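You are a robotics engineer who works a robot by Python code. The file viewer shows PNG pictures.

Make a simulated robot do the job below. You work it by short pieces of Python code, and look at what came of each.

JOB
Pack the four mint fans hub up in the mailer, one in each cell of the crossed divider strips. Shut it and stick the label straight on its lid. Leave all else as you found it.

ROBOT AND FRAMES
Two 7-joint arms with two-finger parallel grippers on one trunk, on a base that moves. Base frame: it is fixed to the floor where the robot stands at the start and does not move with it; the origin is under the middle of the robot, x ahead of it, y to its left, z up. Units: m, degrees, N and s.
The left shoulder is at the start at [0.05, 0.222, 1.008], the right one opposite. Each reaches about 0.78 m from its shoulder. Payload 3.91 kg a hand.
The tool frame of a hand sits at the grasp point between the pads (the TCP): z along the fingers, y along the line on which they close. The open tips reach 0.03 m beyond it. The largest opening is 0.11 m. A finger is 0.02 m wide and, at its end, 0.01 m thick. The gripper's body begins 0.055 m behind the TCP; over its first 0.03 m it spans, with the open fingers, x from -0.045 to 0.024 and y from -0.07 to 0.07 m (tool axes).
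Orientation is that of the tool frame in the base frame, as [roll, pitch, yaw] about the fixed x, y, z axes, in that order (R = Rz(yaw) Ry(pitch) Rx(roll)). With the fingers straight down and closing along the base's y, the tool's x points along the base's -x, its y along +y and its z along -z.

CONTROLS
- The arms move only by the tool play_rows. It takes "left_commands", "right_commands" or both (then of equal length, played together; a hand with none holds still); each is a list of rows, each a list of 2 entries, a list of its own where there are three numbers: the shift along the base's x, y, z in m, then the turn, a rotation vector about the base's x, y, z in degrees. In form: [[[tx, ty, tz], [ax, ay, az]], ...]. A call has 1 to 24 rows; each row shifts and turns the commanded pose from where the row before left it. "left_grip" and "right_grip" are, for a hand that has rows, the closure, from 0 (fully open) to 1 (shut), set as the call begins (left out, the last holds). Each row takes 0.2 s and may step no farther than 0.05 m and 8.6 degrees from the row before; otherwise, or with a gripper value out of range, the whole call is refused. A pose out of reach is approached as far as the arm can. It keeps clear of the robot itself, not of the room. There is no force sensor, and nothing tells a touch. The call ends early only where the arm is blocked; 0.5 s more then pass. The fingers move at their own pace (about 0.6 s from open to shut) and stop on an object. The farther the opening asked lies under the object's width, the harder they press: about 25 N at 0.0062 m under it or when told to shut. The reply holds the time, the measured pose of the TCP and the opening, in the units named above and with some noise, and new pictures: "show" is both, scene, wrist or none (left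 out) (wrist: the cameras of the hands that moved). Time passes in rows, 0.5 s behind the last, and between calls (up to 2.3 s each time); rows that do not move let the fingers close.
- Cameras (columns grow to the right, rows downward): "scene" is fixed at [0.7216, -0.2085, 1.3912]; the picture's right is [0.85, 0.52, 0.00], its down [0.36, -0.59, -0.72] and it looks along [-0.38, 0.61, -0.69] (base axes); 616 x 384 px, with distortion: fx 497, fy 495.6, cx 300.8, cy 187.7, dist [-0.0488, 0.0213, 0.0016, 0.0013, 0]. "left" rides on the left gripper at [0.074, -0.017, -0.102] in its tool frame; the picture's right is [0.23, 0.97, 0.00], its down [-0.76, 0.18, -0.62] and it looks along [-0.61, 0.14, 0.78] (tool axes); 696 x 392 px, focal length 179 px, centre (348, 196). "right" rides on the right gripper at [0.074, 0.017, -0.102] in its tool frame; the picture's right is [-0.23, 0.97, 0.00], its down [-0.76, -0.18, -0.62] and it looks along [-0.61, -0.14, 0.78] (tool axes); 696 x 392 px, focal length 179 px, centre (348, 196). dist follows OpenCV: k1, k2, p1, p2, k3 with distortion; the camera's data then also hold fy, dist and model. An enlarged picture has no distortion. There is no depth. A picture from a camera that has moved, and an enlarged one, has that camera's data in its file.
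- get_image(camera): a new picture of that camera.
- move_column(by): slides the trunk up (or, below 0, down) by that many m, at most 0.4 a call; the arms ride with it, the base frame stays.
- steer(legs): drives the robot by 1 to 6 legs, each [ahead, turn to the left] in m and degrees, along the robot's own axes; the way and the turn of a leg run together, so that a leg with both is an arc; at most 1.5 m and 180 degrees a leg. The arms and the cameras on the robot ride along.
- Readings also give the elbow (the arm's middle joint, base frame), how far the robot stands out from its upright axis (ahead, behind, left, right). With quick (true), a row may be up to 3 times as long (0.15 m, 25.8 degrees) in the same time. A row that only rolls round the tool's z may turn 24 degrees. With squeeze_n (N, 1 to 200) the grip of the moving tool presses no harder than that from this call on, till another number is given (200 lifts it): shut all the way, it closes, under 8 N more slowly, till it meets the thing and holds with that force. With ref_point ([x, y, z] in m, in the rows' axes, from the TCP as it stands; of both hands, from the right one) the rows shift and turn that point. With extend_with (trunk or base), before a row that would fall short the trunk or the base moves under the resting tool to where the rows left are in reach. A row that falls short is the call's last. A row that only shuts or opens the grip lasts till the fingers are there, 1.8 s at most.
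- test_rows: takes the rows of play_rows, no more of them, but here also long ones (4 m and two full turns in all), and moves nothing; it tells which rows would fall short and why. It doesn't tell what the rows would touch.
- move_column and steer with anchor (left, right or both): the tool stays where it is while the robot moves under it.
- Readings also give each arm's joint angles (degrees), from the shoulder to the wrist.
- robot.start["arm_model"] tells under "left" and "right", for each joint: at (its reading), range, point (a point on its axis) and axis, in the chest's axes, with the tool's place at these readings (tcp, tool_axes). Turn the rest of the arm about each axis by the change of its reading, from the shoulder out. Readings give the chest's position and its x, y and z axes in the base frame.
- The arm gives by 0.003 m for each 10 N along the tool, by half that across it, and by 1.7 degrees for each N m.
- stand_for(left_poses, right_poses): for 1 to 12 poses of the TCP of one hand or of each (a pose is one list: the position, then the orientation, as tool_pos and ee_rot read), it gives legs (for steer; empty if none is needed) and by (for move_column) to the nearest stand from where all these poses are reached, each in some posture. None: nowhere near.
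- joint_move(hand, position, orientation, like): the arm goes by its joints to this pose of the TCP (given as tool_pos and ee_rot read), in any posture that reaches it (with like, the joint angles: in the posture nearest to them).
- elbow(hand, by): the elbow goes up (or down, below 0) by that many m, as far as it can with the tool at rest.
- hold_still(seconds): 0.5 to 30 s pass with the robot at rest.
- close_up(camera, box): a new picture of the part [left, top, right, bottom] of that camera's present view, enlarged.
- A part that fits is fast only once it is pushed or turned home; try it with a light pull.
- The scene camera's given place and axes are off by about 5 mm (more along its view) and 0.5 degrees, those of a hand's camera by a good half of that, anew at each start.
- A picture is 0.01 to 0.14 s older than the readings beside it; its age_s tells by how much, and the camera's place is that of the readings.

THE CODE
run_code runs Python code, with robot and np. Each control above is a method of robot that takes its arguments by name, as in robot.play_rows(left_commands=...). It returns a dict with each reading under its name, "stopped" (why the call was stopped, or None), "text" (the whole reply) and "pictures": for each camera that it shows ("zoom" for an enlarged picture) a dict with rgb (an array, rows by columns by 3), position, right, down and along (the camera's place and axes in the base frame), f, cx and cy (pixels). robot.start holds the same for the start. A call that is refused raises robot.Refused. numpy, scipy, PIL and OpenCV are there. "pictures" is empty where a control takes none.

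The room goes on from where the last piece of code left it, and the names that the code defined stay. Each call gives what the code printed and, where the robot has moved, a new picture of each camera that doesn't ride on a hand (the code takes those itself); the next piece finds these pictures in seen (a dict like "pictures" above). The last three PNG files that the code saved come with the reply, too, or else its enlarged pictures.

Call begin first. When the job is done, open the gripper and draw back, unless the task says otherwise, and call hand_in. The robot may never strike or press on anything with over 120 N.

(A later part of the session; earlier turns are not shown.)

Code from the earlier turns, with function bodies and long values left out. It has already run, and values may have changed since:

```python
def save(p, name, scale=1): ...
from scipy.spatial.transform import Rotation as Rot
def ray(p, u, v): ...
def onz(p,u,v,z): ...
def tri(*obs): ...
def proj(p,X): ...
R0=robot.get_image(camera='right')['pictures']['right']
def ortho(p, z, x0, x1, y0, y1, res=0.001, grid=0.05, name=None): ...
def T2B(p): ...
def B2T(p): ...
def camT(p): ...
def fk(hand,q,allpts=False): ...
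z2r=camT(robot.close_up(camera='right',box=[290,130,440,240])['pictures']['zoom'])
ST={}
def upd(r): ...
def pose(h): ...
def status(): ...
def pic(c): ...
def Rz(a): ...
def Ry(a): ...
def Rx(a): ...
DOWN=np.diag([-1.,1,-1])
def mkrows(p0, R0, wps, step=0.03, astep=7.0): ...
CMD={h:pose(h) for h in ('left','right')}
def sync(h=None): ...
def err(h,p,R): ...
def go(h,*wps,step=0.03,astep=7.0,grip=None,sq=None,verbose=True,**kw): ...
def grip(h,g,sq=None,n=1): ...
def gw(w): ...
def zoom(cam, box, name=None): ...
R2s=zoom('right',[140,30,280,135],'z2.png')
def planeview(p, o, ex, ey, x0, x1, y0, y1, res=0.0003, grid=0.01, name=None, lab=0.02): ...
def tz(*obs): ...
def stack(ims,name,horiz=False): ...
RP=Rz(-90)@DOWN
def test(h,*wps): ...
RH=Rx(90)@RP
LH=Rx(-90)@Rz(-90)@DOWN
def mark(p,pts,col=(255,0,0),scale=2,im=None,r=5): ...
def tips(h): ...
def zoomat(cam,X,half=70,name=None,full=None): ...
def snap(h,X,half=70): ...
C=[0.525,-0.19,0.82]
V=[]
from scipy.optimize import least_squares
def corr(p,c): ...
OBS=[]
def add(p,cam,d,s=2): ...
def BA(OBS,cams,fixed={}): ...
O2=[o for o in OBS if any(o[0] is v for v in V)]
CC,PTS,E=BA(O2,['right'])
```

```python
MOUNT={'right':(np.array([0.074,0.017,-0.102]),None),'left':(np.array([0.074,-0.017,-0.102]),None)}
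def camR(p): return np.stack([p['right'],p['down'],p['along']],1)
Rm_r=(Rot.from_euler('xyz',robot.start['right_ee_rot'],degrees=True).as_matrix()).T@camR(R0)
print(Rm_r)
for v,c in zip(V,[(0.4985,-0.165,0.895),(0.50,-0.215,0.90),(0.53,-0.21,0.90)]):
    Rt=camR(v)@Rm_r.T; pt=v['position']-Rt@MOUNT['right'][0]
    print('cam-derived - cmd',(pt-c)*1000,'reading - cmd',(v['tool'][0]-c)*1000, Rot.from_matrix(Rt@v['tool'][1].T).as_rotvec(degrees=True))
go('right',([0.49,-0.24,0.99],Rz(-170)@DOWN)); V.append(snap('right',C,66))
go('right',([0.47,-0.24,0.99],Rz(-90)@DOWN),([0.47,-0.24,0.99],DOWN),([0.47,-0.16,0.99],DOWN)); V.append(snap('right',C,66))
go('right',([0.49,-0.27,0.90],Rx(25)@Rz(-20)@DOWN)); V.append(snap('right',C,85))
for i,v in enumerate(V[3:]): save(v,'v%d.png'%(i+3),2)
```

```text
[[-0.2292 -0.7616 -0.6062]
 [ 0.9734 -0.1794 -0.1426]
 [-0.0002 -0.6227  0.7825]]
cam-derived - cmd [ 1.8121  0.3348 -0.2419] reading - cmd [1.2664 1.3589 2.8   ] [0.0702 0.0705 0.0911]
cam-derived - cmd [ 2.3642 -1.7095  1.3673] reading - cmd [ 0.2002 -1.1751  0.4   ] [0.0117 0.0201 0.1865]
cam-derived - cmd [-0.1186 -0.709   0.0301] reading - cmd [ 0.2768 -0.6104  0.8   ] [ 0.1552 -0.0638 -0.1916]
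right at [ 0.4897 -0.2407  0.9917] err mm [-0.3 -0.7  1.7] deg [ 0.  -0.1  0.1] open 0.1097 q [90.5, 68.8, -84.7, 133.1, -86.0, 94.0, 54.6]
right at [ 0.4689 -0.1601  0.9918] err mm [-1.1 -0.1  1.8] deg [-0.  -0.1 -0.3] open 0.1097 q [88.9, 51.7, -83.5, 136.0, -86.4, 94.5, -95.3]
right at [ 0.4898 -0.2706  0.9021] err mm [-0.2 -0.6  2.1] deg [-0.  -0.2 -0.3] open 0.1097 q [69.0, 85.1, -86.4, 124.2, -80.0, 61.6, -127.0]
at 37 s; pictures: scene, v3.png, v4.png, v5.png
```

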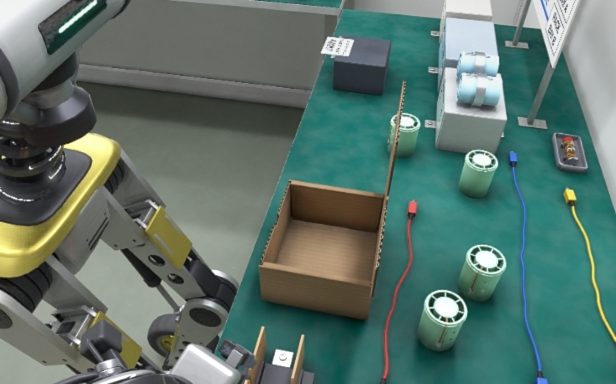

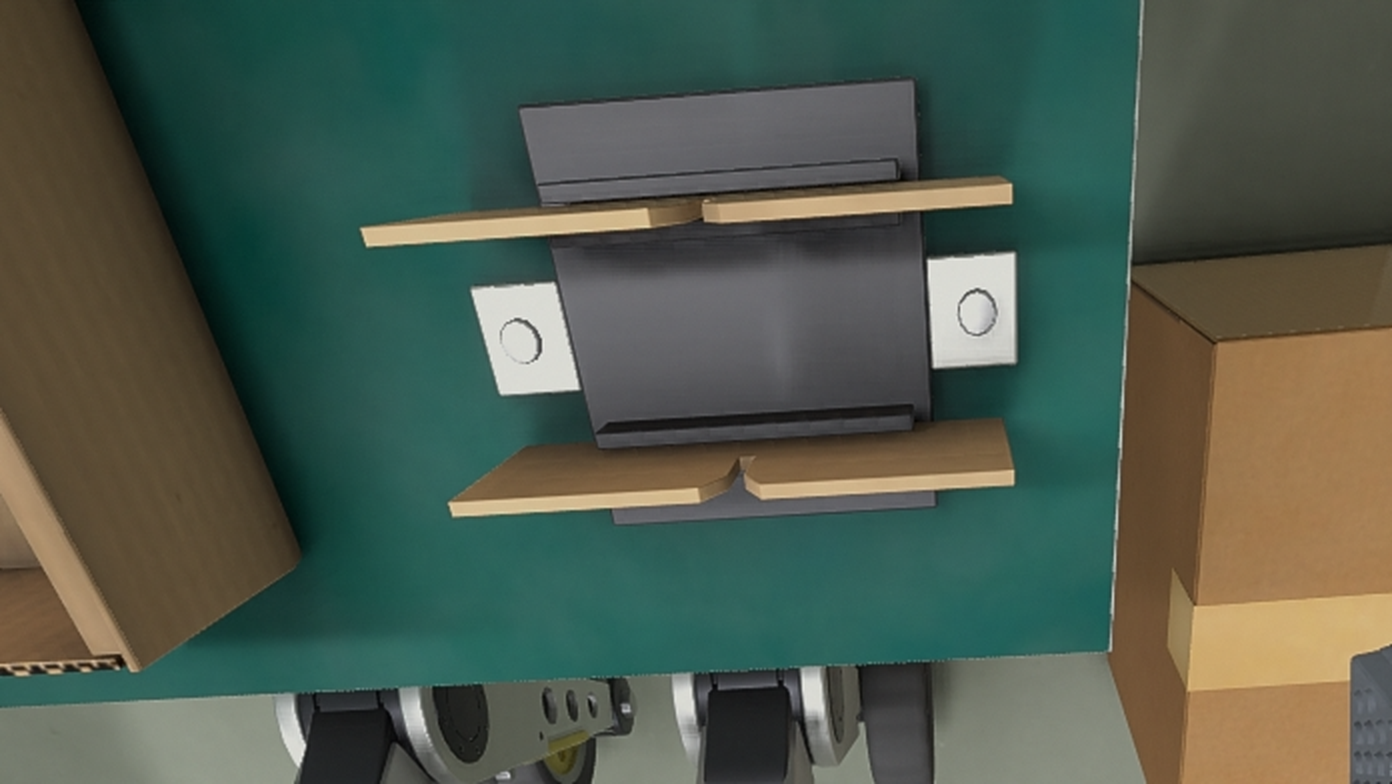

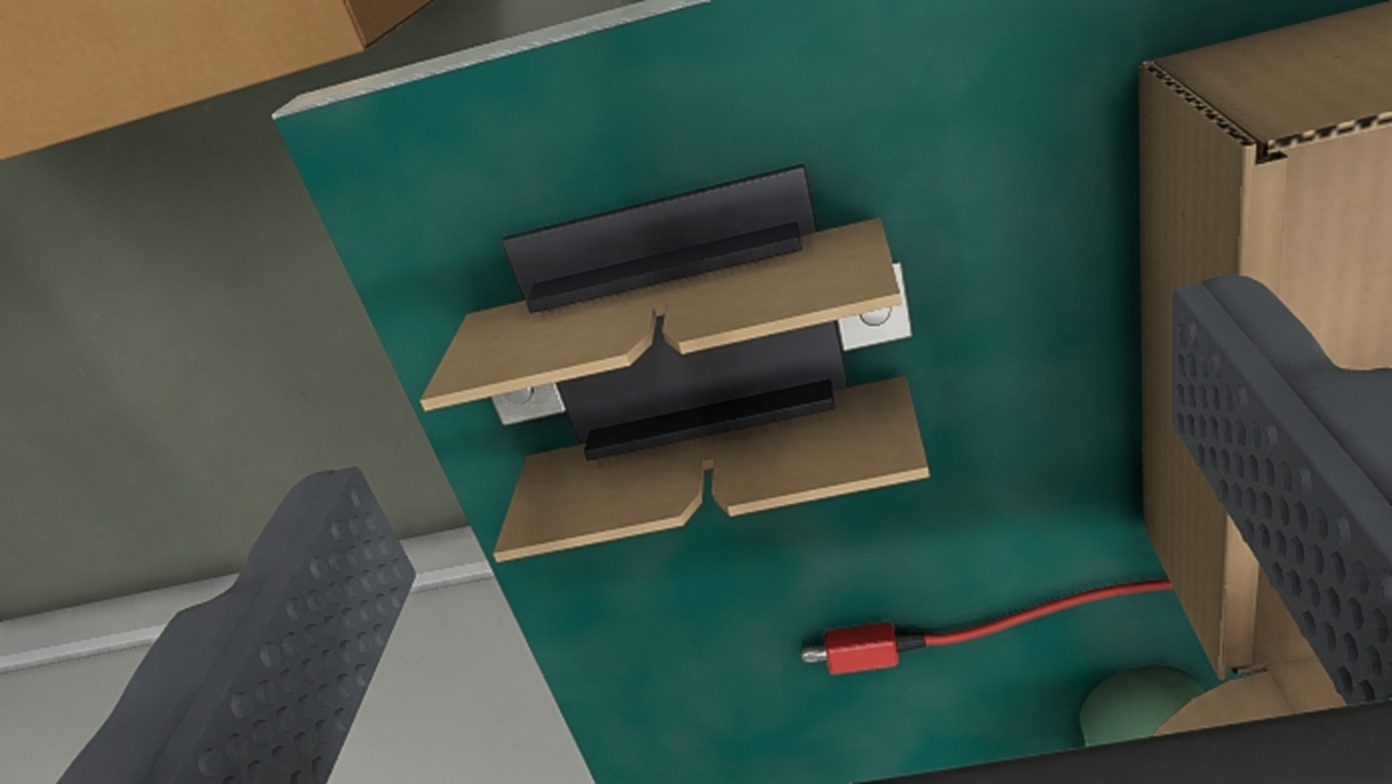

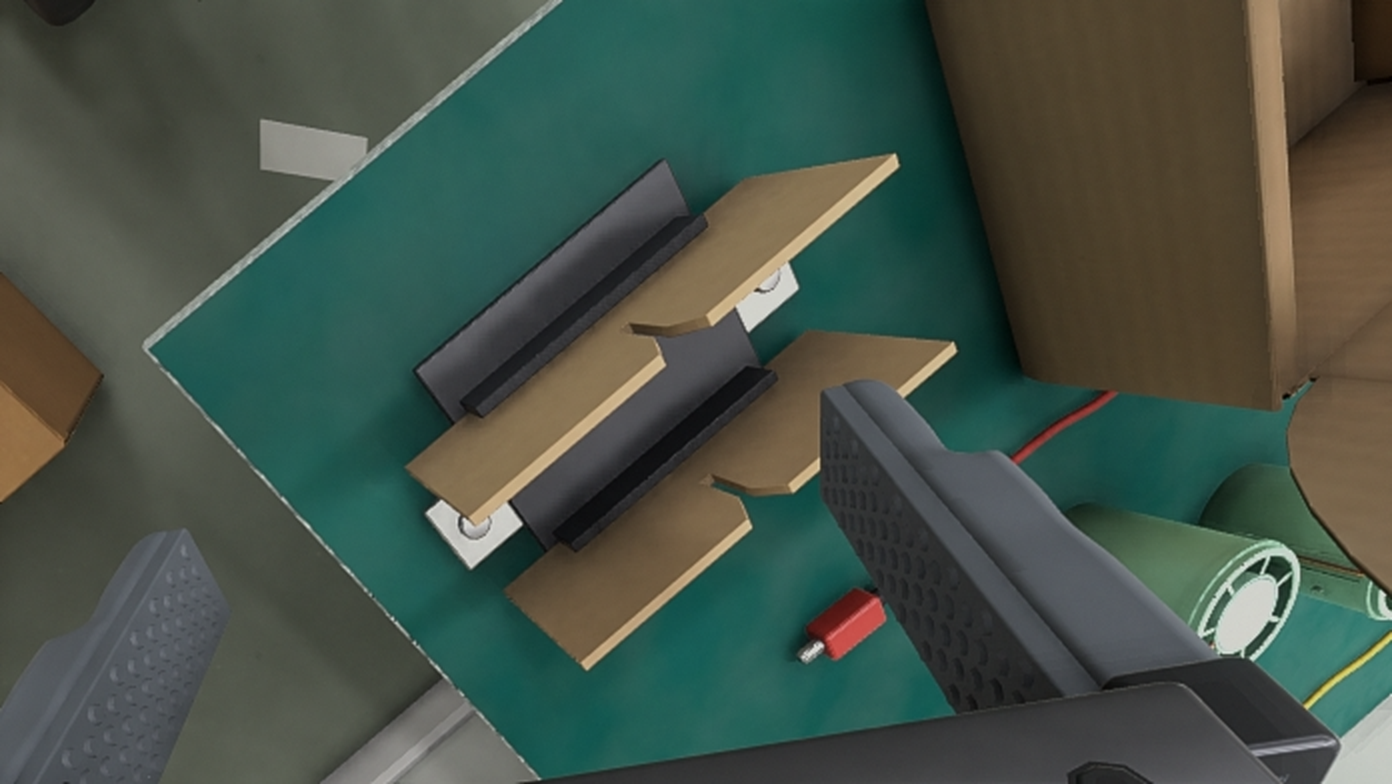

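```python
Rm_r=np.array([[-0.2277,-0.762,-0.6063],[0.9737,-0.1782,-0.1418],[0,-0.6226,0.7825]]); Rm_r=Rot.from_matrix(Rm_r).as_matrix()
Rm_l=np.array([[0.2277,-0.762,-0.6063],[0.9737,0.1782,0.1418],[0,-0.6226,0.7825]]); Rm_l=Rot.from_matrix(Rm_l).as_matrix()
MOUNT={'right':(np.array([0.074,0.017,-0.102]),Rm_r),'left':(np.array([0.074,-0.017,-0.102]),Rm_l)}
def setcam(v,h,p,R):
    t,M=MOUNT[h]; v['position']=p+R@t; M=R@M; v['right'],v['down'],v['along']=M[:,0],M[:,1],M[:,2]
def fuse(v,cmd=None):
    h=v['hand']; t,M=MOUNT[h]
    Rt=camR(v)@M.T; pt=v['position']-Rt@t
    ps=[pt,v['tool'][0],v['tool'][0]]; Rs=[Rt,v['tool'][1],v['tool'][1]]
    if cmd is not None: ps+=[np.asarray(cmd[0])]; Rs+=[cmd[1]]
    v['fp']=np.mean(ps,0); v['fR']=Rot.from_matrix(np.array(Rs)).mean().as_matrix()
    setcam(v,h,v['fp'],v['fR'])
cm=[([0.4985,-0.165,0.895],RP),([0.50,-0.215,0.90],DOWN),([0.53,-0.21,0.90],Rz(-170)@DOWN),([0.49,-0.24,0.99],Rz(-170)@DOWN),([0.47,-0.16,0.99],DOWN),([0.49,-0.27,0.90],Rx(25)@Rz(-20)@DOWN)]
for v,c in zip(V,cm): fuse(v,c)
add(V[3],'right',dict(a2TLb=(361,228),a2TLf=(366,247),a2TRb=(1012,184),a2TRf=(1012,204),a2FLb=(648,208),a2FLf=(651,227),a2FRb=(716,203),a2FRf=(718,223),a1TLb=(449,502),a1TLf=(453,517),a1TRb=(1014,469),a1TRf=(1014,484),a1BLb=(526,448),a1BRb=(1002,419),pBL=(520,108),pBR=(913,80),pFL=(615,524),pFR=(935,505),corner=(1108,651)))
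add(V[4],'right',dict(a1TLf=(899,296),a1TRf=(421,401),a1TRb=(425,411),a1BLf=(879,218),a1BRf=(468,315),a2TLf=(927,467),a2TLb=(929,476),a2TRf=(495,553),a2TRb=(498,561),a2BLf=(905,377),a2BRf=(529,456),a2FRf=(682,518),a2FLf=(729,508),pFL=(804,167),pFR=(504,240),corner=(277,118)))
add(V[5],'right',dict(a1TLf=(894,153),a1TLb=(899,164),a1BRf=(405,467),a1BLf=(746,179),a2TLf=(952,341),a2TLb=(957,351),a2TRf=(582,662),a2TRb=(588,670),a2BRf=(506,594),a2BLf=(804,332),a2FRf=(746,518),a2FRb=(751,528),pFL=(665,160),pFR=(416,372),corner=(147,349)))
def BA2(OBS,cams,fixed={},sp=0.0008,sr=0.002,known={}):
    names=sorted({o[2] for o in OBS if sum(1 for x in OBS if x[2]==o[2])>1 or o[2] in known})
    O=[o for o in OBS if o[2] in names]
    views=[]
    for o in O:
        if not any(o[0] is v for v in views): views.append(o[0])
    vi=[[i for i,v in enumerate(views) if v is o[0]][0] for o in O]; ni=[names.index(o[2]) for o in O]
    vc={i:o[1] for i,o in zip(vi,O)}
    X0=[known[n] if n in known else tri(*[(o[0],o[3],o[4]) for o in O if o[2]==n])[0] for n in names]
    nc=len(cams); nv=len(views)
    def res(x,full=False):
        cs={c:x[6*i:6*i+6] for i,c in enumerate(cams)}; cs.update(fixed); D=x[6*nc:6*(nc+nv)].reshape(-1,6); X=x[6*(nc+nv):].reshape(-1,3); out=[]
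        Q=[corr(v,cs[vc[i]]+(D[i] if vc[i]!='scene' else 0)) for i,v in enumerate(views)]
        for o,a,b in zip(O,vi,ni):
            q=Q[a]; P=X[b]; dist=(P-q['position'])@q['along']
            out+=list((proj(q,P)-[o[3],o[4]])/q['f']*dist/0.0003)
        if full: return np.array(out).reshape(-1,2)*0.3,D
        for c in cams:
            s=2 if c=='scene' else 1
            out+=list(cs[c][:3]/0.003/s)+list(cs[c][3:]/0.005/s)
        out+=list((D[:,:3]/sp).ravel())+list((D[:,3:]/sr).ravel())
        for n in known:
            if n in names: out+=list((X[names.index(n)]-known[n])/0.0003)
        return np.array(out)
    s=least_squares(res,np.r_[np.zeros(6*(nc+nv)),np.ravel(X0)],x_scale=0.001)
    e,D=res(s.x,True); print('rms mm',np.sqrt((e**2).mean()), 'max',np.abs(e).max()); print(D*1000)
    return {c:s.x[6*i:6*i+6] for i,c in enumerate(cams)}, dict(zip(names,s.x[6*(nc+nv):].reshape(-1,3))), [(o[2],x) for o,x in zip(O,e.round(1).tolist()) if max(map(abs,x))>0.5]
O2=[o for o in OBS if any(o[0] is v for v in V)]
CC,PTS,E=BA2(O2,['right']); print(CC)
for k,v in PTS.items(): print(k,v)
print(E)
```

```text
rms mm 0.17901073629608052 max 0.6100156360704437
[[-0.5677  0.2621  0.4199 -1.1514  0.772  -1.6832]
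 [-0.0413  0.2356  0.0677 -0.2643  0.146  -1.5204]
 [ 0.0313 -0.1798 -0.1088 -0.0167 -1.1107  0.4745]
 [ 0.058   0.002  -0.1908  0.9058 -0.1461 -0.244 ]
 [ 0.1296 -0.3308 -0.0548 -0.8909 -0.5125  0.1532]
 [ 0.4996  0.0771  0.1103  1.227  -0.2985  2.857 ]]
{'right': array([ 0.0015,  0.0009,  0.0034, -0.0012, -0.0072,  0.0002])}
a1BLb [ 0.5062 -0.1329  0.7838]
a1BLf [ 0.5034 -0.1328  0.7846]
a1BRf [ 0.5028 -0.2585  0.7839]
a1TLb [ 0.5062 -0.1329  0.8401]
a1TLf [ 0.5034 -0.133   0.8402]
a1TRb [ 0.5058 -0.2587  0.8396]
a1TRf [ 0.5029 -0.2587  0.8393]
a2BLb [ 0.5566 -0.1332  0.7845]
a2BLf [ 0.554  -0.1335  0.7828]
a2BRf [ 0.5534 -0.2589  0.7836]
a2FLb [ 0.5561 -0.1893  0.8396]
a2FLf [ 0.5532 -0.189   0.8398]
a2FRb [ 0.5561 -0.2028  0.8392]
a2FRf [ 0.5533 -0.2026  0.8394]
a2TLb [ 0.5564 -0.133   0.8396]
a2TLf [ 0.5535 -0.1329  0.8394]
a2TRb [ 0.5557 -0.2589  0.8397]
a2TRf [ 0.5527 -0.2588  0.8396]
corner [ 0.4399 -0.2893  0.7784]
pBL [ 0.5744 -0.1518  0.7829]
pFL [ 0.4854 -0.151   0.7825]
pFR [ 0.4849 -0.2399  0.7816]
[('a2BRf', [-0.6, -0.6]), ('a2FRf', [0.6, 0.2])]
at 37 s; pictures: none, as the robot has not moved
```

```python
CAL={'right':CC['right'].copy(),'left':np.zeros(6),'scene':np.zeros(6)}
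def view(h,X=None,half=70,box=None,name=None,hold=True):
    if hold: upd(robot.hold_still(seconds=0.5))
    if box is not None: z=zoom(h,box)
    elif X is None: z=pic(h)
    else: z=zoomat(h,X,half)
    z['hand']=h
    if h!='scene':
        z['tool']=pose(h); z['open']=ST[h+'_opening']; fuse(z,CMD[h])
    raw=dict(z); z=corr(z,CAL[h]); z['raw']=raw
    if name: save(z,name,2)
    return z
go('right',([0.49,-0.2,0.93],Rz(-45)@DOWN),([0.5046,-0.165,0.90],RP),grip=gw(0.026))
go('right',([0.5046,-0.165,0.849],RP),step=0.015)
z=view('right',C,85)
im=mark(z,tips('right')); mark(z,[PTS[k] for k in PTS if k[0]=='a'],(0,255,255),im=im); im.save('z1.png')
```

```text
right at [ 0.5025 -0.1656  0.9005] err mm [-2.1 -0.6  0.5] deg [-0.1 -0.2 -0.1] open 0.0261 q [75.0, 51.0, -88.5, 127.4, -103.8, 87.8, -13.3]
right at [ 0.5029 -0.1664  0.8502] err mm [-1.7 -1.4  1.2] deg [-0.1 -0.2  0. ] open 0.0261 q [69.1, 49.9, -92.2, 123.8, -111.6, 82.7, -14.4]
at 42 s; pictures: scene, z1.png
```

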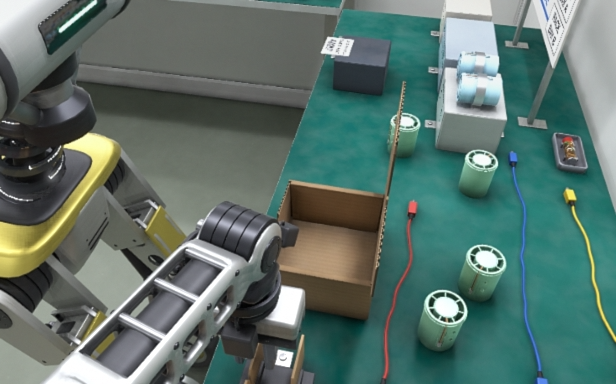

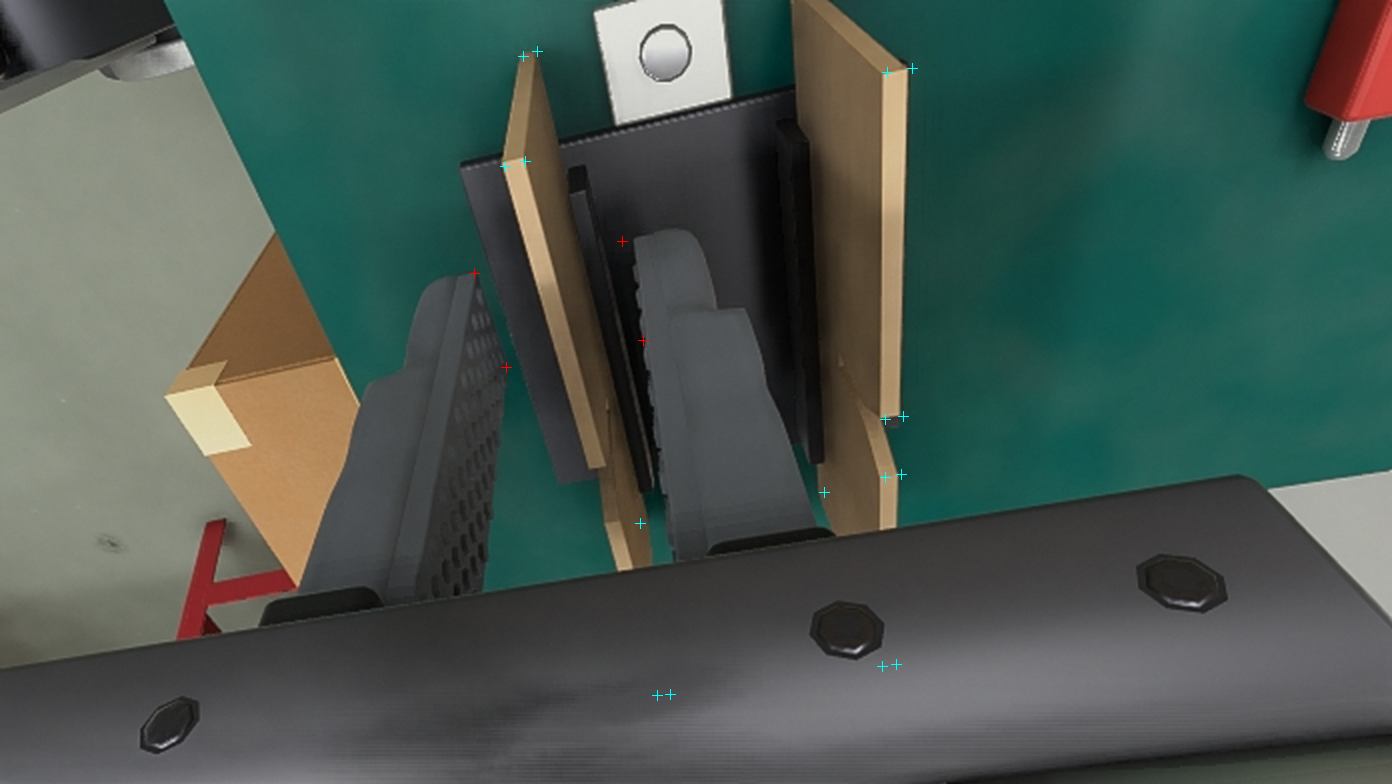

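```python
grip('right',1.0,n=3)
go('right',([0.5046,-0.165,0.88],RP),step=0.01)
go('right',([0.495,-0.17,0.99],RP))
z=view('right',pose('right')[0]+[0,0,-0.03],95,name='z1.png')
```

```text
right opening 0.0018
right at [ 0.5034 -0.1659  0.8814] err mm [-1.2 -0.9  1.4] deg [-0.1 -0.2 -0.1] open 0.0018 q [72.3, 50.8, -89.5, 126.3, -107.1, 86.1, -13.9]
right at [ 0.4949 -0.171   0.9907] err mm [-0.1 -1.   0.7] deg [-0.1 -0.1 -0.1] open 0.0018 q [86.4, 52.6, -80.1, 131.1, -87.1, 96.8, -11.5]
at 46 s; pictures: scene, z1.png
```

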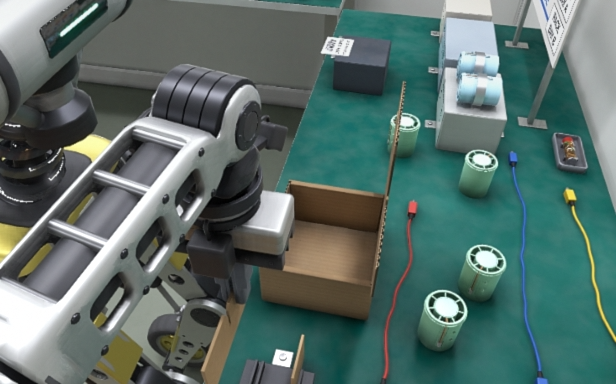

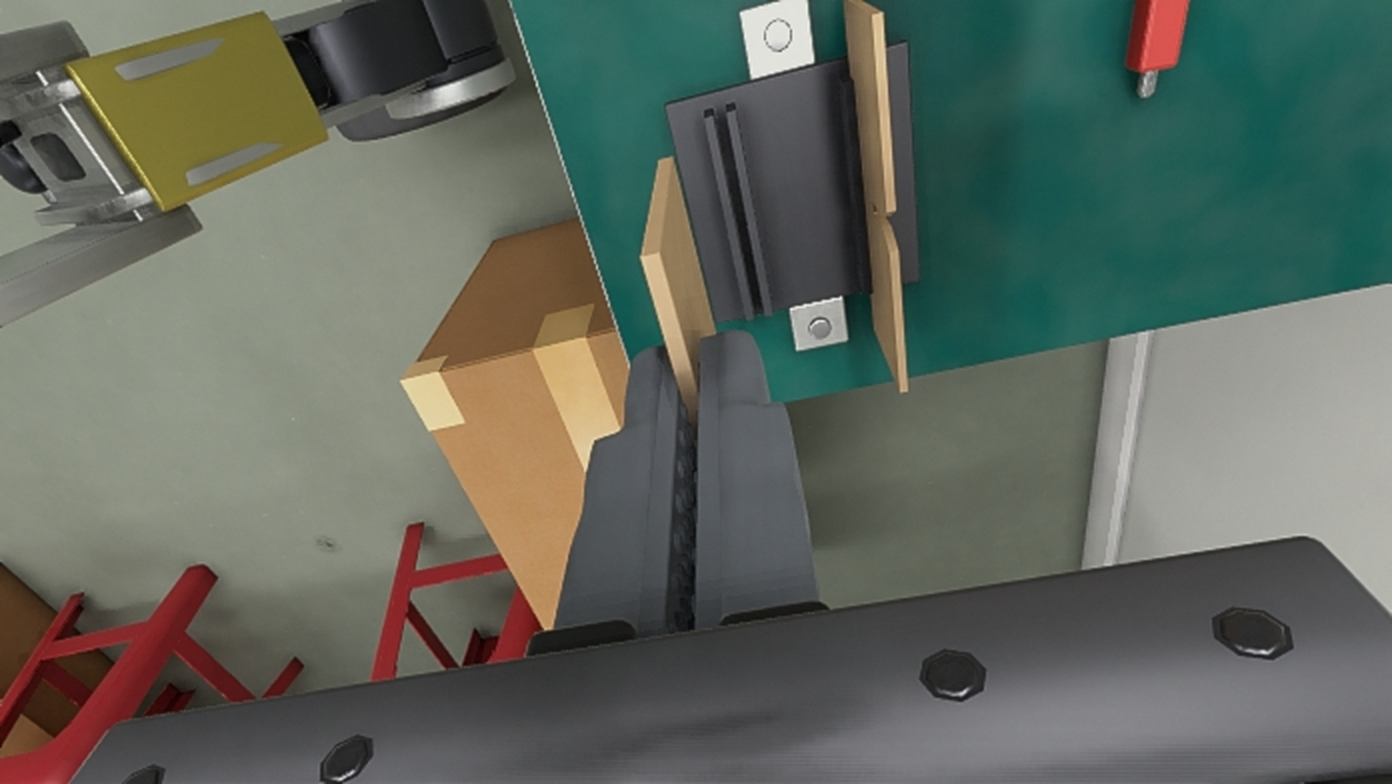

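```python
if test('right',([0.49,-0.17,1.05],RP),([0.49,-0.08,1.08],RH)):
    go('right',([0.49,-0.17,1.05],RP),([0.49,-0.08,1.08],RH))
status()
test('left',([0.49,0.25,1.10],Rz(-45)@DOWN),([0.49,0.12,1.04],LH),([0.49,-0.0067,1.029],LH))
```

```text
right 3 rows: every row is in reach
right at [ 0.4892 -0.0818  1.0813] err mm [-0.8 -1.8  1.3] deg [0.1 0.1 0.1] open 0.0018 q [42.0, 69.9, -54.5, 130.0, -20.0, 35.3, -87.5]
left p [0.5559 0.3897 1.1311] x [-1.    -0.002  0.002] z [-0.002 -0.    -1.   ] open 0.1099 q [111.4, 73.0, -84.4, 99.8, 101.4, -114.5, 29.6] elb [0.3219 0.5001 1.1976]
right p [ 0.4892 -0.0818  1.0813] x [ 0.001 -0.001  1.   ] z [-0.002  1.     0.001] open 0.0018 q [42.0, 69.9, -54.5, 130.0, -20.0, 35.3, -87.5] elb [ 0.3106 -0.492   1.0827]
t 49.9 base [0.1658, 0.0542, 19.2] chest [0.1705 0.     1.1582] travel [-0.4, 0.082] out [0.431, 0.293, 0.561, 0.564]
left 4 rows: every row is in reach
at 50 s; pictures: scene
```

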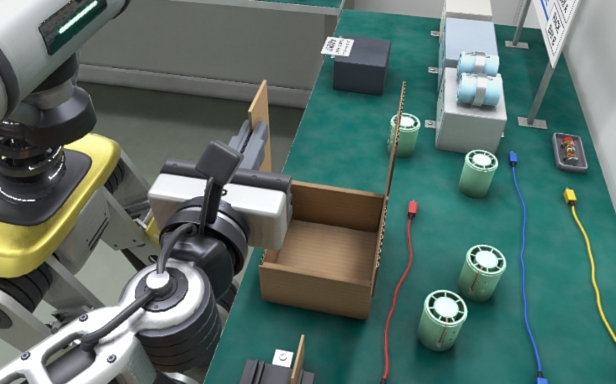

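```python
go('left',([0.49,0.27,1.11],Rz(-45)@DOWN),([0.49,0.14,1.06],LH),grip=gw(0.03))
go('left',([0.49,0.03,1.029],LH))
zl=view('left',[0.49,-0.03,1.05],95); zr=view('right',[0.49,-0.01,1.05],95)
def stripcorners(h,cx,z0=0.0093,z1=0.0653):
    p,R=CMD[h]; return [p+R@np.array([cx+a,b,c]) for a in (-.063,.063) for b in (-.0015,.0015) for c in (z0,z1)]
sc=stripcorners('right',-0.031)
im=mark(zl,tips('left')); mark(zl,sc,(0,255,255),im=im); im.save('z1.png')
im=mark(zr,tips('left')); mark(zr,sc,(0,255,255),im=im); im.save('z2.png')
```

```text
left at [0.4891 0.1563 1.0679] err mm [-0.9 16.3  7.9] deg [10.9  4.3  4.4] open 0.03 q [75.3, 87.9, -85.8, 129.5, 165.0, -43.4, -85.8]
left at [0.4897 0.048  1.0374] err mm [-0.3 18.   8.4] deg [10.9  4.3  4.4] open 0.03 q [65.0, 67.0, -81.2, 133.8, 141.2, -20.5, -66.6]
at 57 s; pictures: scene, z1.png, z2.png
```

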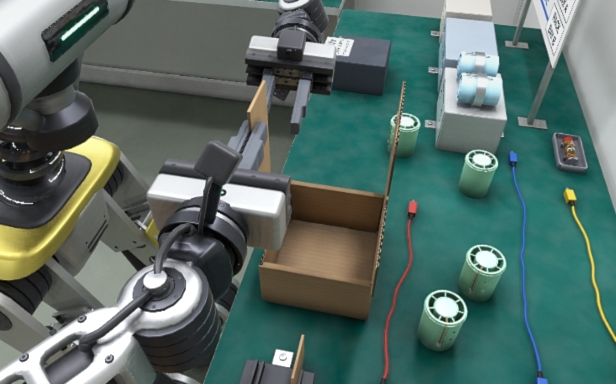

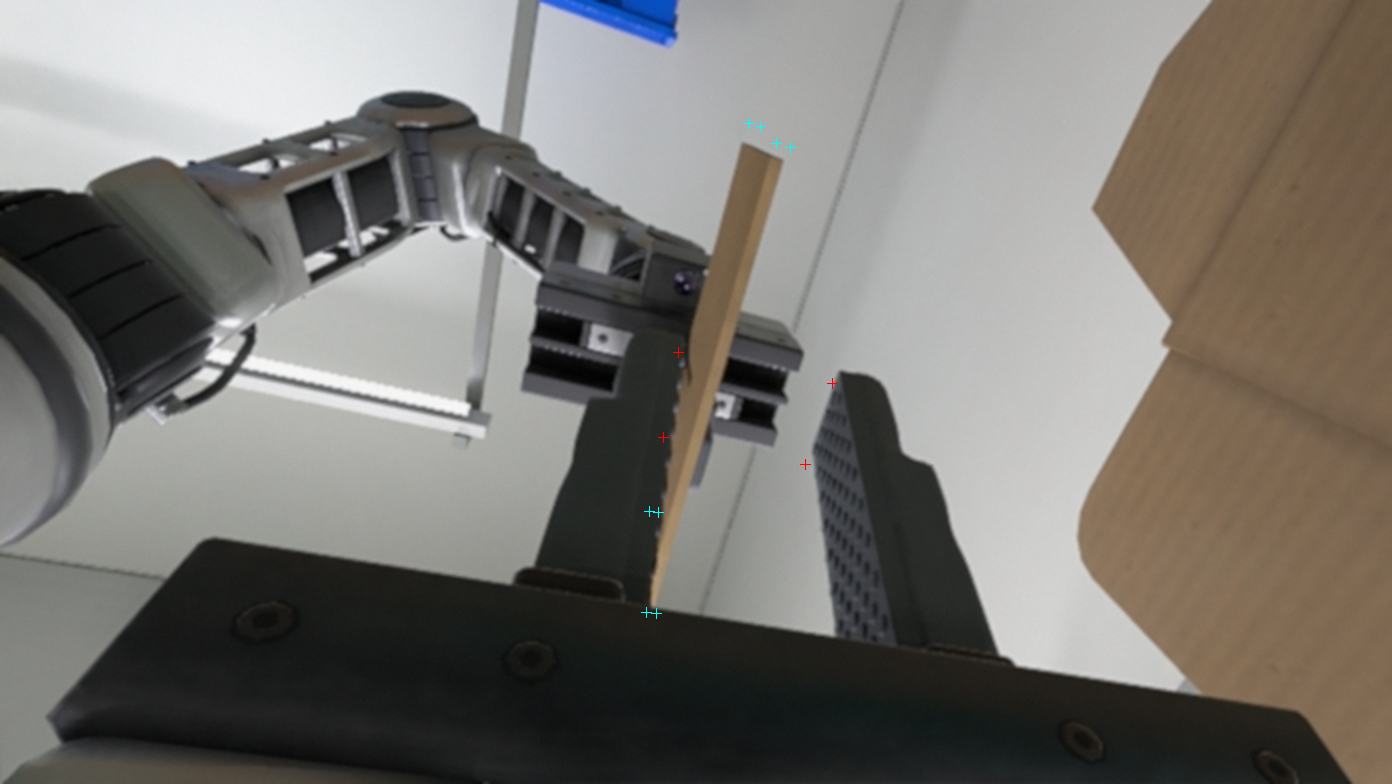

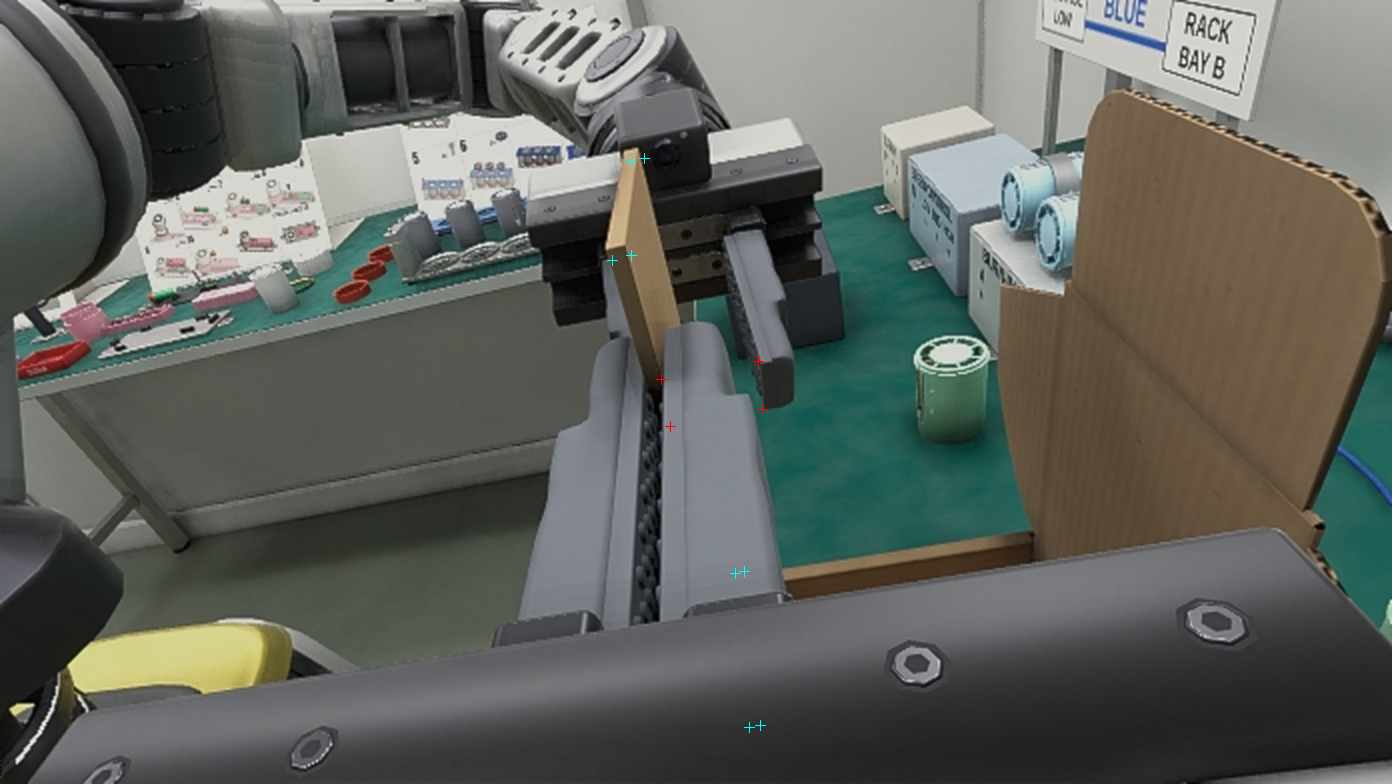

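```python
def go(h,*wps,step=0.03,astep=7.0,grip=None,sq=None,verbose=True,tol=0.005,**kw):
    wps=[(w[0],w[1]) if isinstance(w,tuple) and len(w)==2 else (w,None) for w in wps]
    W=[];Rl=CMD[h][1]
    for p,R in wps:
        Rl=Rl if R is None else R; W.append((np.asarray(p,float),Rl))
    rows=mkrows(*CMD[h],W,step,astep)
    pc,Rc=CMD[h]
    for i in range(0,len(rows),24):
        a={h+'_commands':rows[i:i+24]}
        if grip is not None: a[h+'_grip']=grip
        if sq is not None: a['squeeze_n']=sq
        r=upd(robot.play_rows(**a,**kw))
        for t,w in rows[i:i+24]:
            pc=pc+B2T(t); Rc=Rot.from_rotvec(B2T(w),degrees=True).as_matrix()@Rc
        e=err(h,pc,Rc)
        extra=[l for l in r['text'].split('\n') if not any(l.startswith(k) for k in ('time','left_','right_','trunk travel','robot x','stands out','chest'))]
        if extra: print('NOTE',extra)
        if r.get('stopped') or np.linalg.norm(e[0])>tol or np.linalg.norm(e[1])>2.0:
            print('OFF',h,pose(h)[0],e,ST[h+'_joint angles'])
            if r.get('stopped') or extra: sync(h)
            else: CMD[h]=(pc,Rc)
            raise RuntimeError('off aim')
    CMD[h]=W[-1]
    if verbose: print(h,'at',pose(h)[0],'err mm',(e[0]*1000).round(1),'deg',e[1].round(1),'open',ST[h+'_opening'],'q',ST[h+'_joint angles'])
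    return r
sync('left')
test('left',([0.49,0.04,1.029],LH),([0.49,-0.0067,1.029],LH))
go('left',([0.49,0.04,1.029],LH),astep=3)
```

```text
left 2 rows: every row is in reach
NOTE ["left joints allow a turn about the tool's z of: [120.0, -270.0]"]
left at [0.489  0.0391 1.0286] err mm [-1.  -0.9 -0.4] deg [-0.  -0.2 -0.1] open 0.03 q [39.8, 60.0, -60.9, 127.4, 150.1, -29.3, -88.1]
at 59 s; pictures: scene
```

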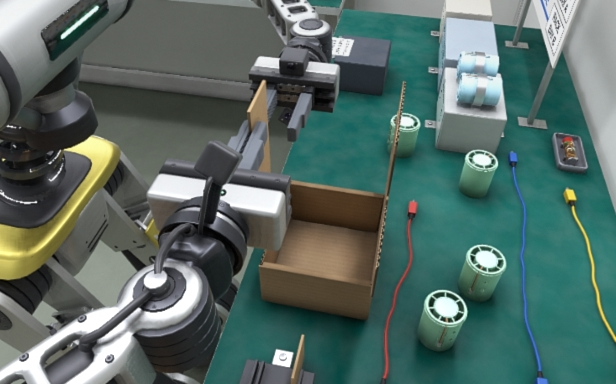

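```python
import inspect
_skip=('time','left_','right_','trunk travel','robot x','stands out','chest','left joints allow','right joints allow')
def go(h,*wps,step=0.03,astep=7.0,grip=None,sq=None,verbose=True,tol=0.005,**kw):
    wps=[(w[0],w[1]) if isinstance(w,tuple) and len(w)==2 else (w,None) for w in wps]
    W=[];Rl=CMD[h][1]
    for p,R in wps:
        Rl=Rl if R is None else R; W.append((np.asarray(p,float),Rl))
    rows=mkrows(*CMD[h],W,step,astep)
    pc,Rc=CMD[h]
    for i in range(0,len(rows),24):
        a={h+'_commands':rows[i:i+24]}
        if grip is not None: a[h+'_grip']=grip
        if sq is not None: a['squeeze_n']=sq
        r=upd(robot.play_rows(**a,**kw))
        for t,w in rows[i:i+24]:
            pc=pc+B2T(t); Rc=Rot.from_rotvec(B2T(w),degrees=True).as_matrix()@Rc
        e=err(h,pc,Rc)
        extra=[l for l in r['text'].split('\n') if not l.startswith(_skip)]
        if extra: print('NOTE',extra)
        if r.get('stopped') or np.linalg.norm(e[0])>tol or np.linalg.norm(e[1])>2.0:
            print('OFF',h,pose(h)[0],e,ST[h+'_joint angles'])
            if r.get('stopped') or extra: sync(h)
            else: CMD[h]=(pc,Rc)
            raise RuntimeError('off aim')
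    CMD[h]=W[-1]
    if verbose: print(h,'at',pose(h)[0],'err mm',(e[0]*1000).round(1),'deg',e[1].round(1),'open',ST[h+'_opening'],'q',ST[h+'_joint angles'])
    return r
go('left',([0.49,-0.0075,1.029],LH),step=0.015)
zl=view('left',[0.49,-0.03,1.03],80); zr=view('right',[0.49,-0.02,1.05],80)
im=mark(zl,tips('left')); mark(zl,sc,(0,255,255),im=im); im.save('z1.png')
im=mark(zr,tips('left')); mark(zr,sc,(0,255,255),im=im); im.save('z2.png')
zs=view('scene',[0.49,-0.02,1.05],55)
im=mark(zs,tips('left')); mark(zs,sc,(0,255,255),im=im); im.save('z3.png')
```

```text
left at [ 0.489  -0.0088  1.0278] err mm [-1.  -1.3 -1.2] deg [-0.  -0.2 -0.2] open 0.03 q [45.3, 51.3, -67.1, 126.9, 139.0, -21.8, -77.7]
at 62 s; pictures: scene, z1.png, z2.png, z3.png
```

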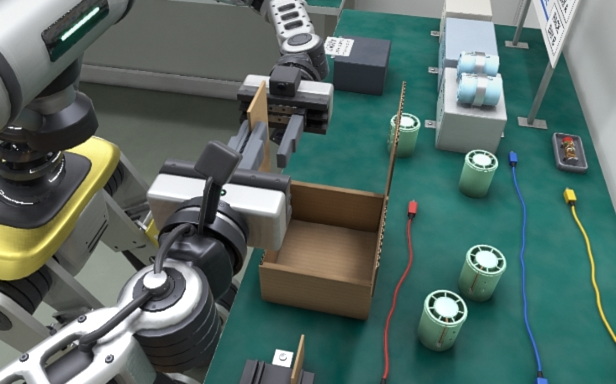

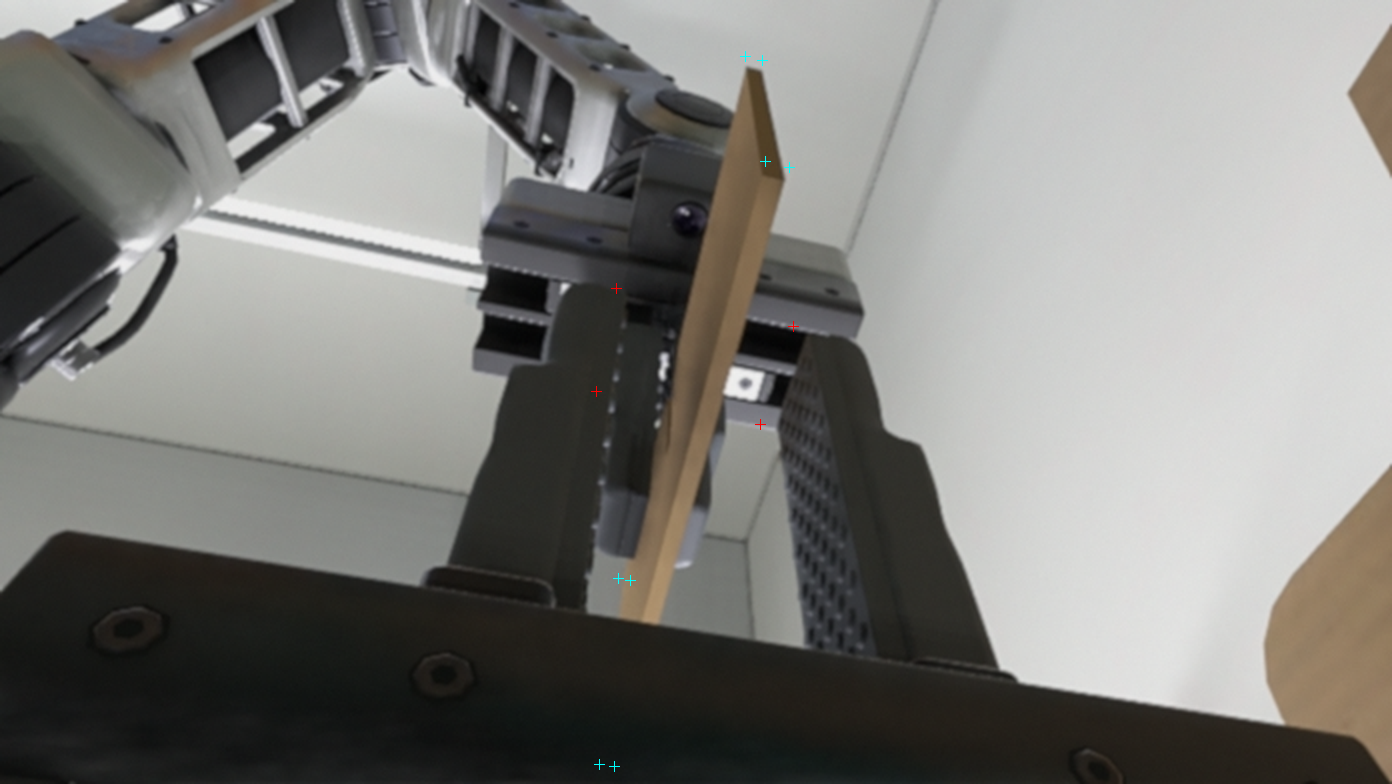

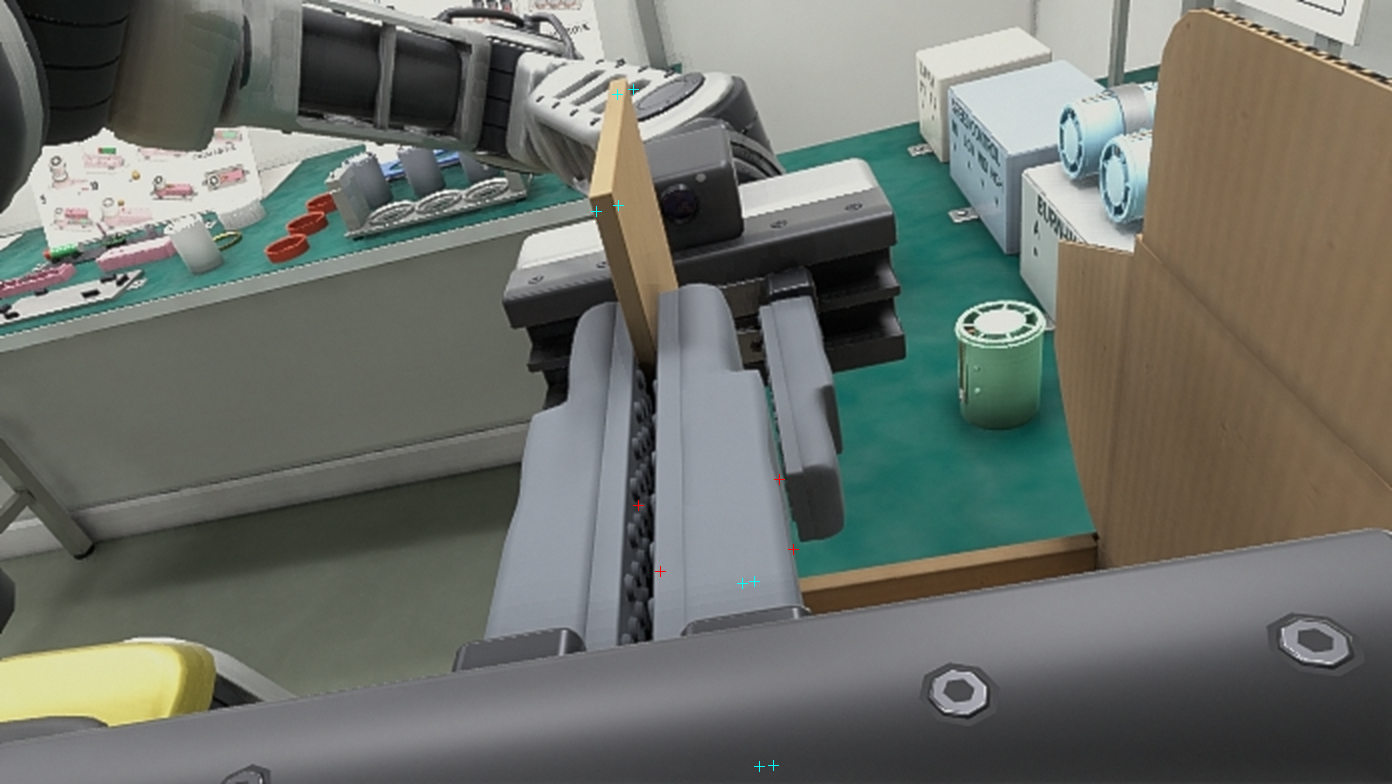

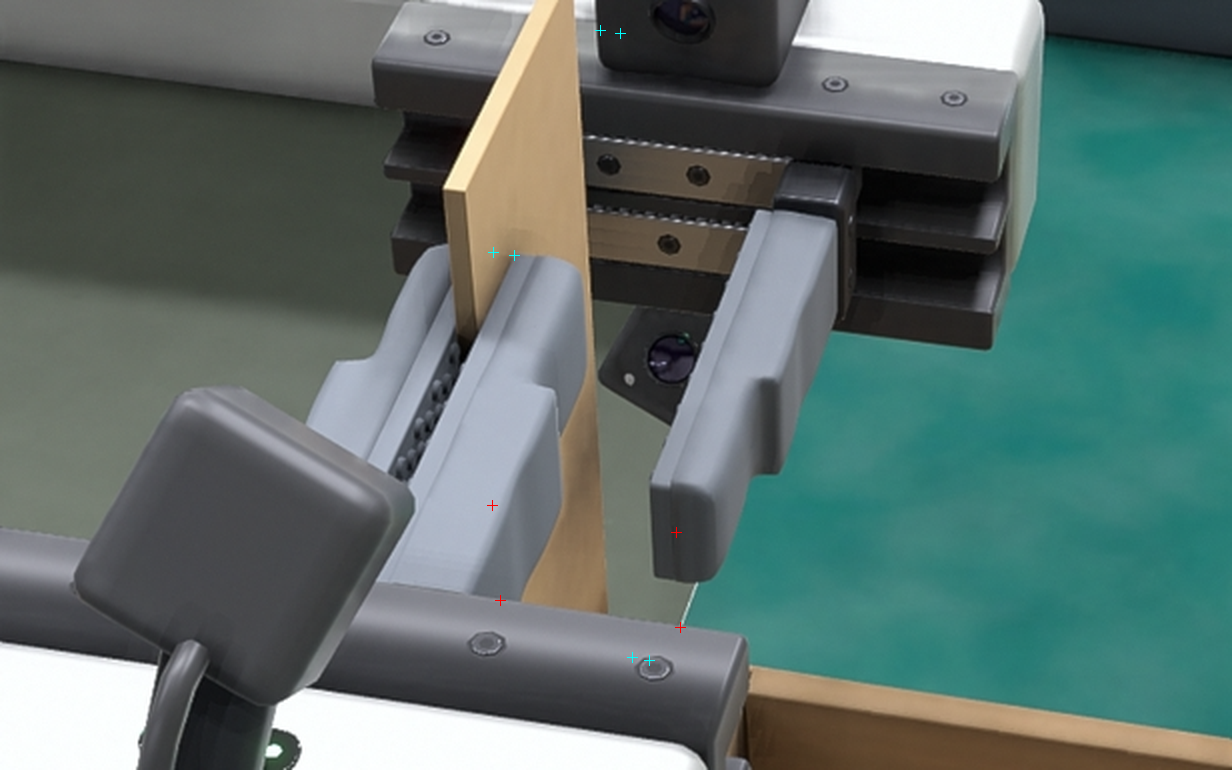

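```python
grip('left',1.0,n=3)
grip('right',gw(0.03),n=2)
go('right',([0.49,-0.14,1.08],RH),step=0.02)
zr=view('right',[0.49,-0.04,1.05],80)
sc=stripcorners('left',-0.02,0.0072,0.0632)
im=mark(zr,tips('left')); mark(zr,sc,(0,255,255),im=im); im.save('z2.png')
```

```text
left opening 0.0018
right opening 0.0302
right at [ 0.4876 -0.1424  1.0811] err mm [-2.4 -2.4  1.1] deg [ 0.2  0.1 -0. ] open 0.0302 q [34.2, 81.0, -47.8, 126.5, -8.1, 47.2, -98.4]
at 66 s; pictures: scene, z2.png
```

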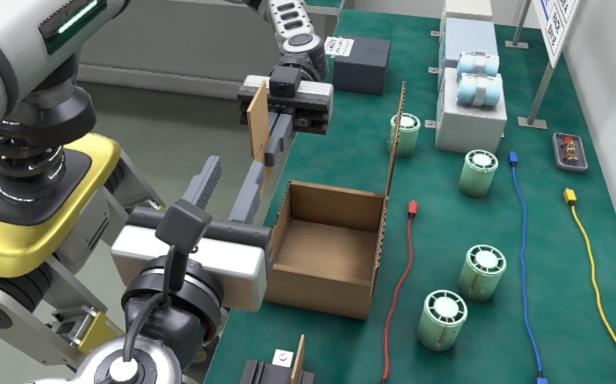

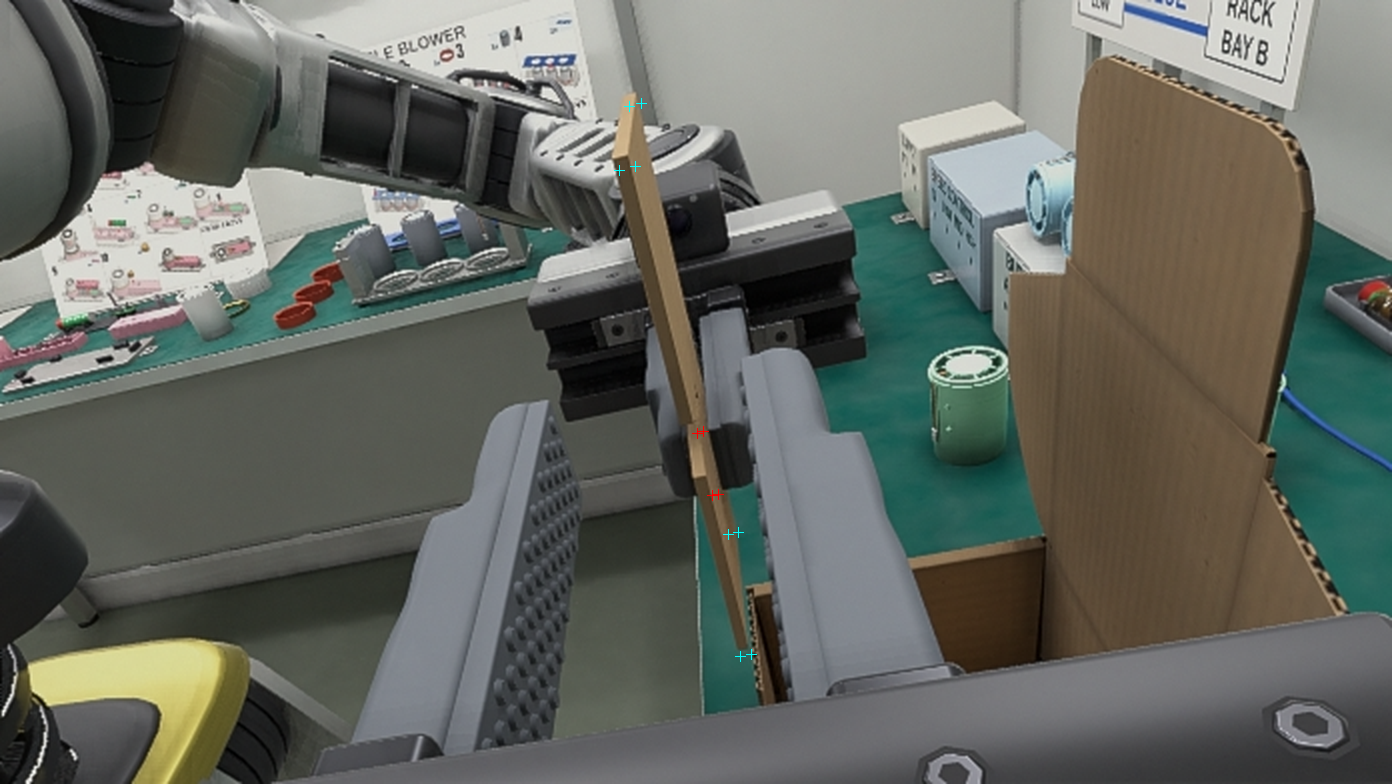

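```python
w=[([0.49,-0.36,1.05],RH),([0.54,-0.38,0.86],RH)]
if test('right',*w): go('right',*w,grip=0)
status()
wl=[([0.48,0.03,1.04],Rz(-90)@DOWN),([0.48,-0.05,1.03],DOWN),([0.49,-0.196,1.0],DOWN),([0.5347,-0.196,0.93],DOWN),([0.5347,-0.196,0.85],DOWN)]
test('left',*wl)
```

```text
right 2 rows: every row is in reach
right at [ 0.5392 -0.3835  0.8599] err mm [-0.8 -3.5 -0.1] deg [ 0.2 -0.   0.1] open 0.11 q [32.1, 57.9, -57.2, 43.4, -17.4, 108.1, -124.9]
left p [ 0.4894 -0.0097  1.0284] x [ 0.005 -0.    -1.   ] z [-0.002 -1.     0.   ] open 0.0018 q [43.7, 51.0, -66.8, 126.2, 139.2, -22.3, -79.5] elb [0.3655 0.4449 1.0193]
right p [ 0.5392 -0.3835  0.8599] x [-0.    -0.003  1.   ] z [-0.002  1.     0.003] open 0.11 q [32.1, 57.9, -57.2, 43.4, -17.4, 108.1, -124.9] elb [ 0.3222 -0.4633  1.017 ]
t 69.3 base [0.1658, 0.0542, 19.2] chest [0.171  0.0002 1.1585] travel [-0.4, 0.082] out [0.437, 0.293, 0.509, 0.611]
left 7 rows: left hand would fall short: row 7 (row 7: joint 2 at its end (1 is at the shoulder); short by 0.02 m and 0.0 degrees; the last pose is in reach with the trunk moved by -0.05 m; with extend_with the robot looks for a place from which the rows are in reach)
at 69 s; pictures: scene
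```

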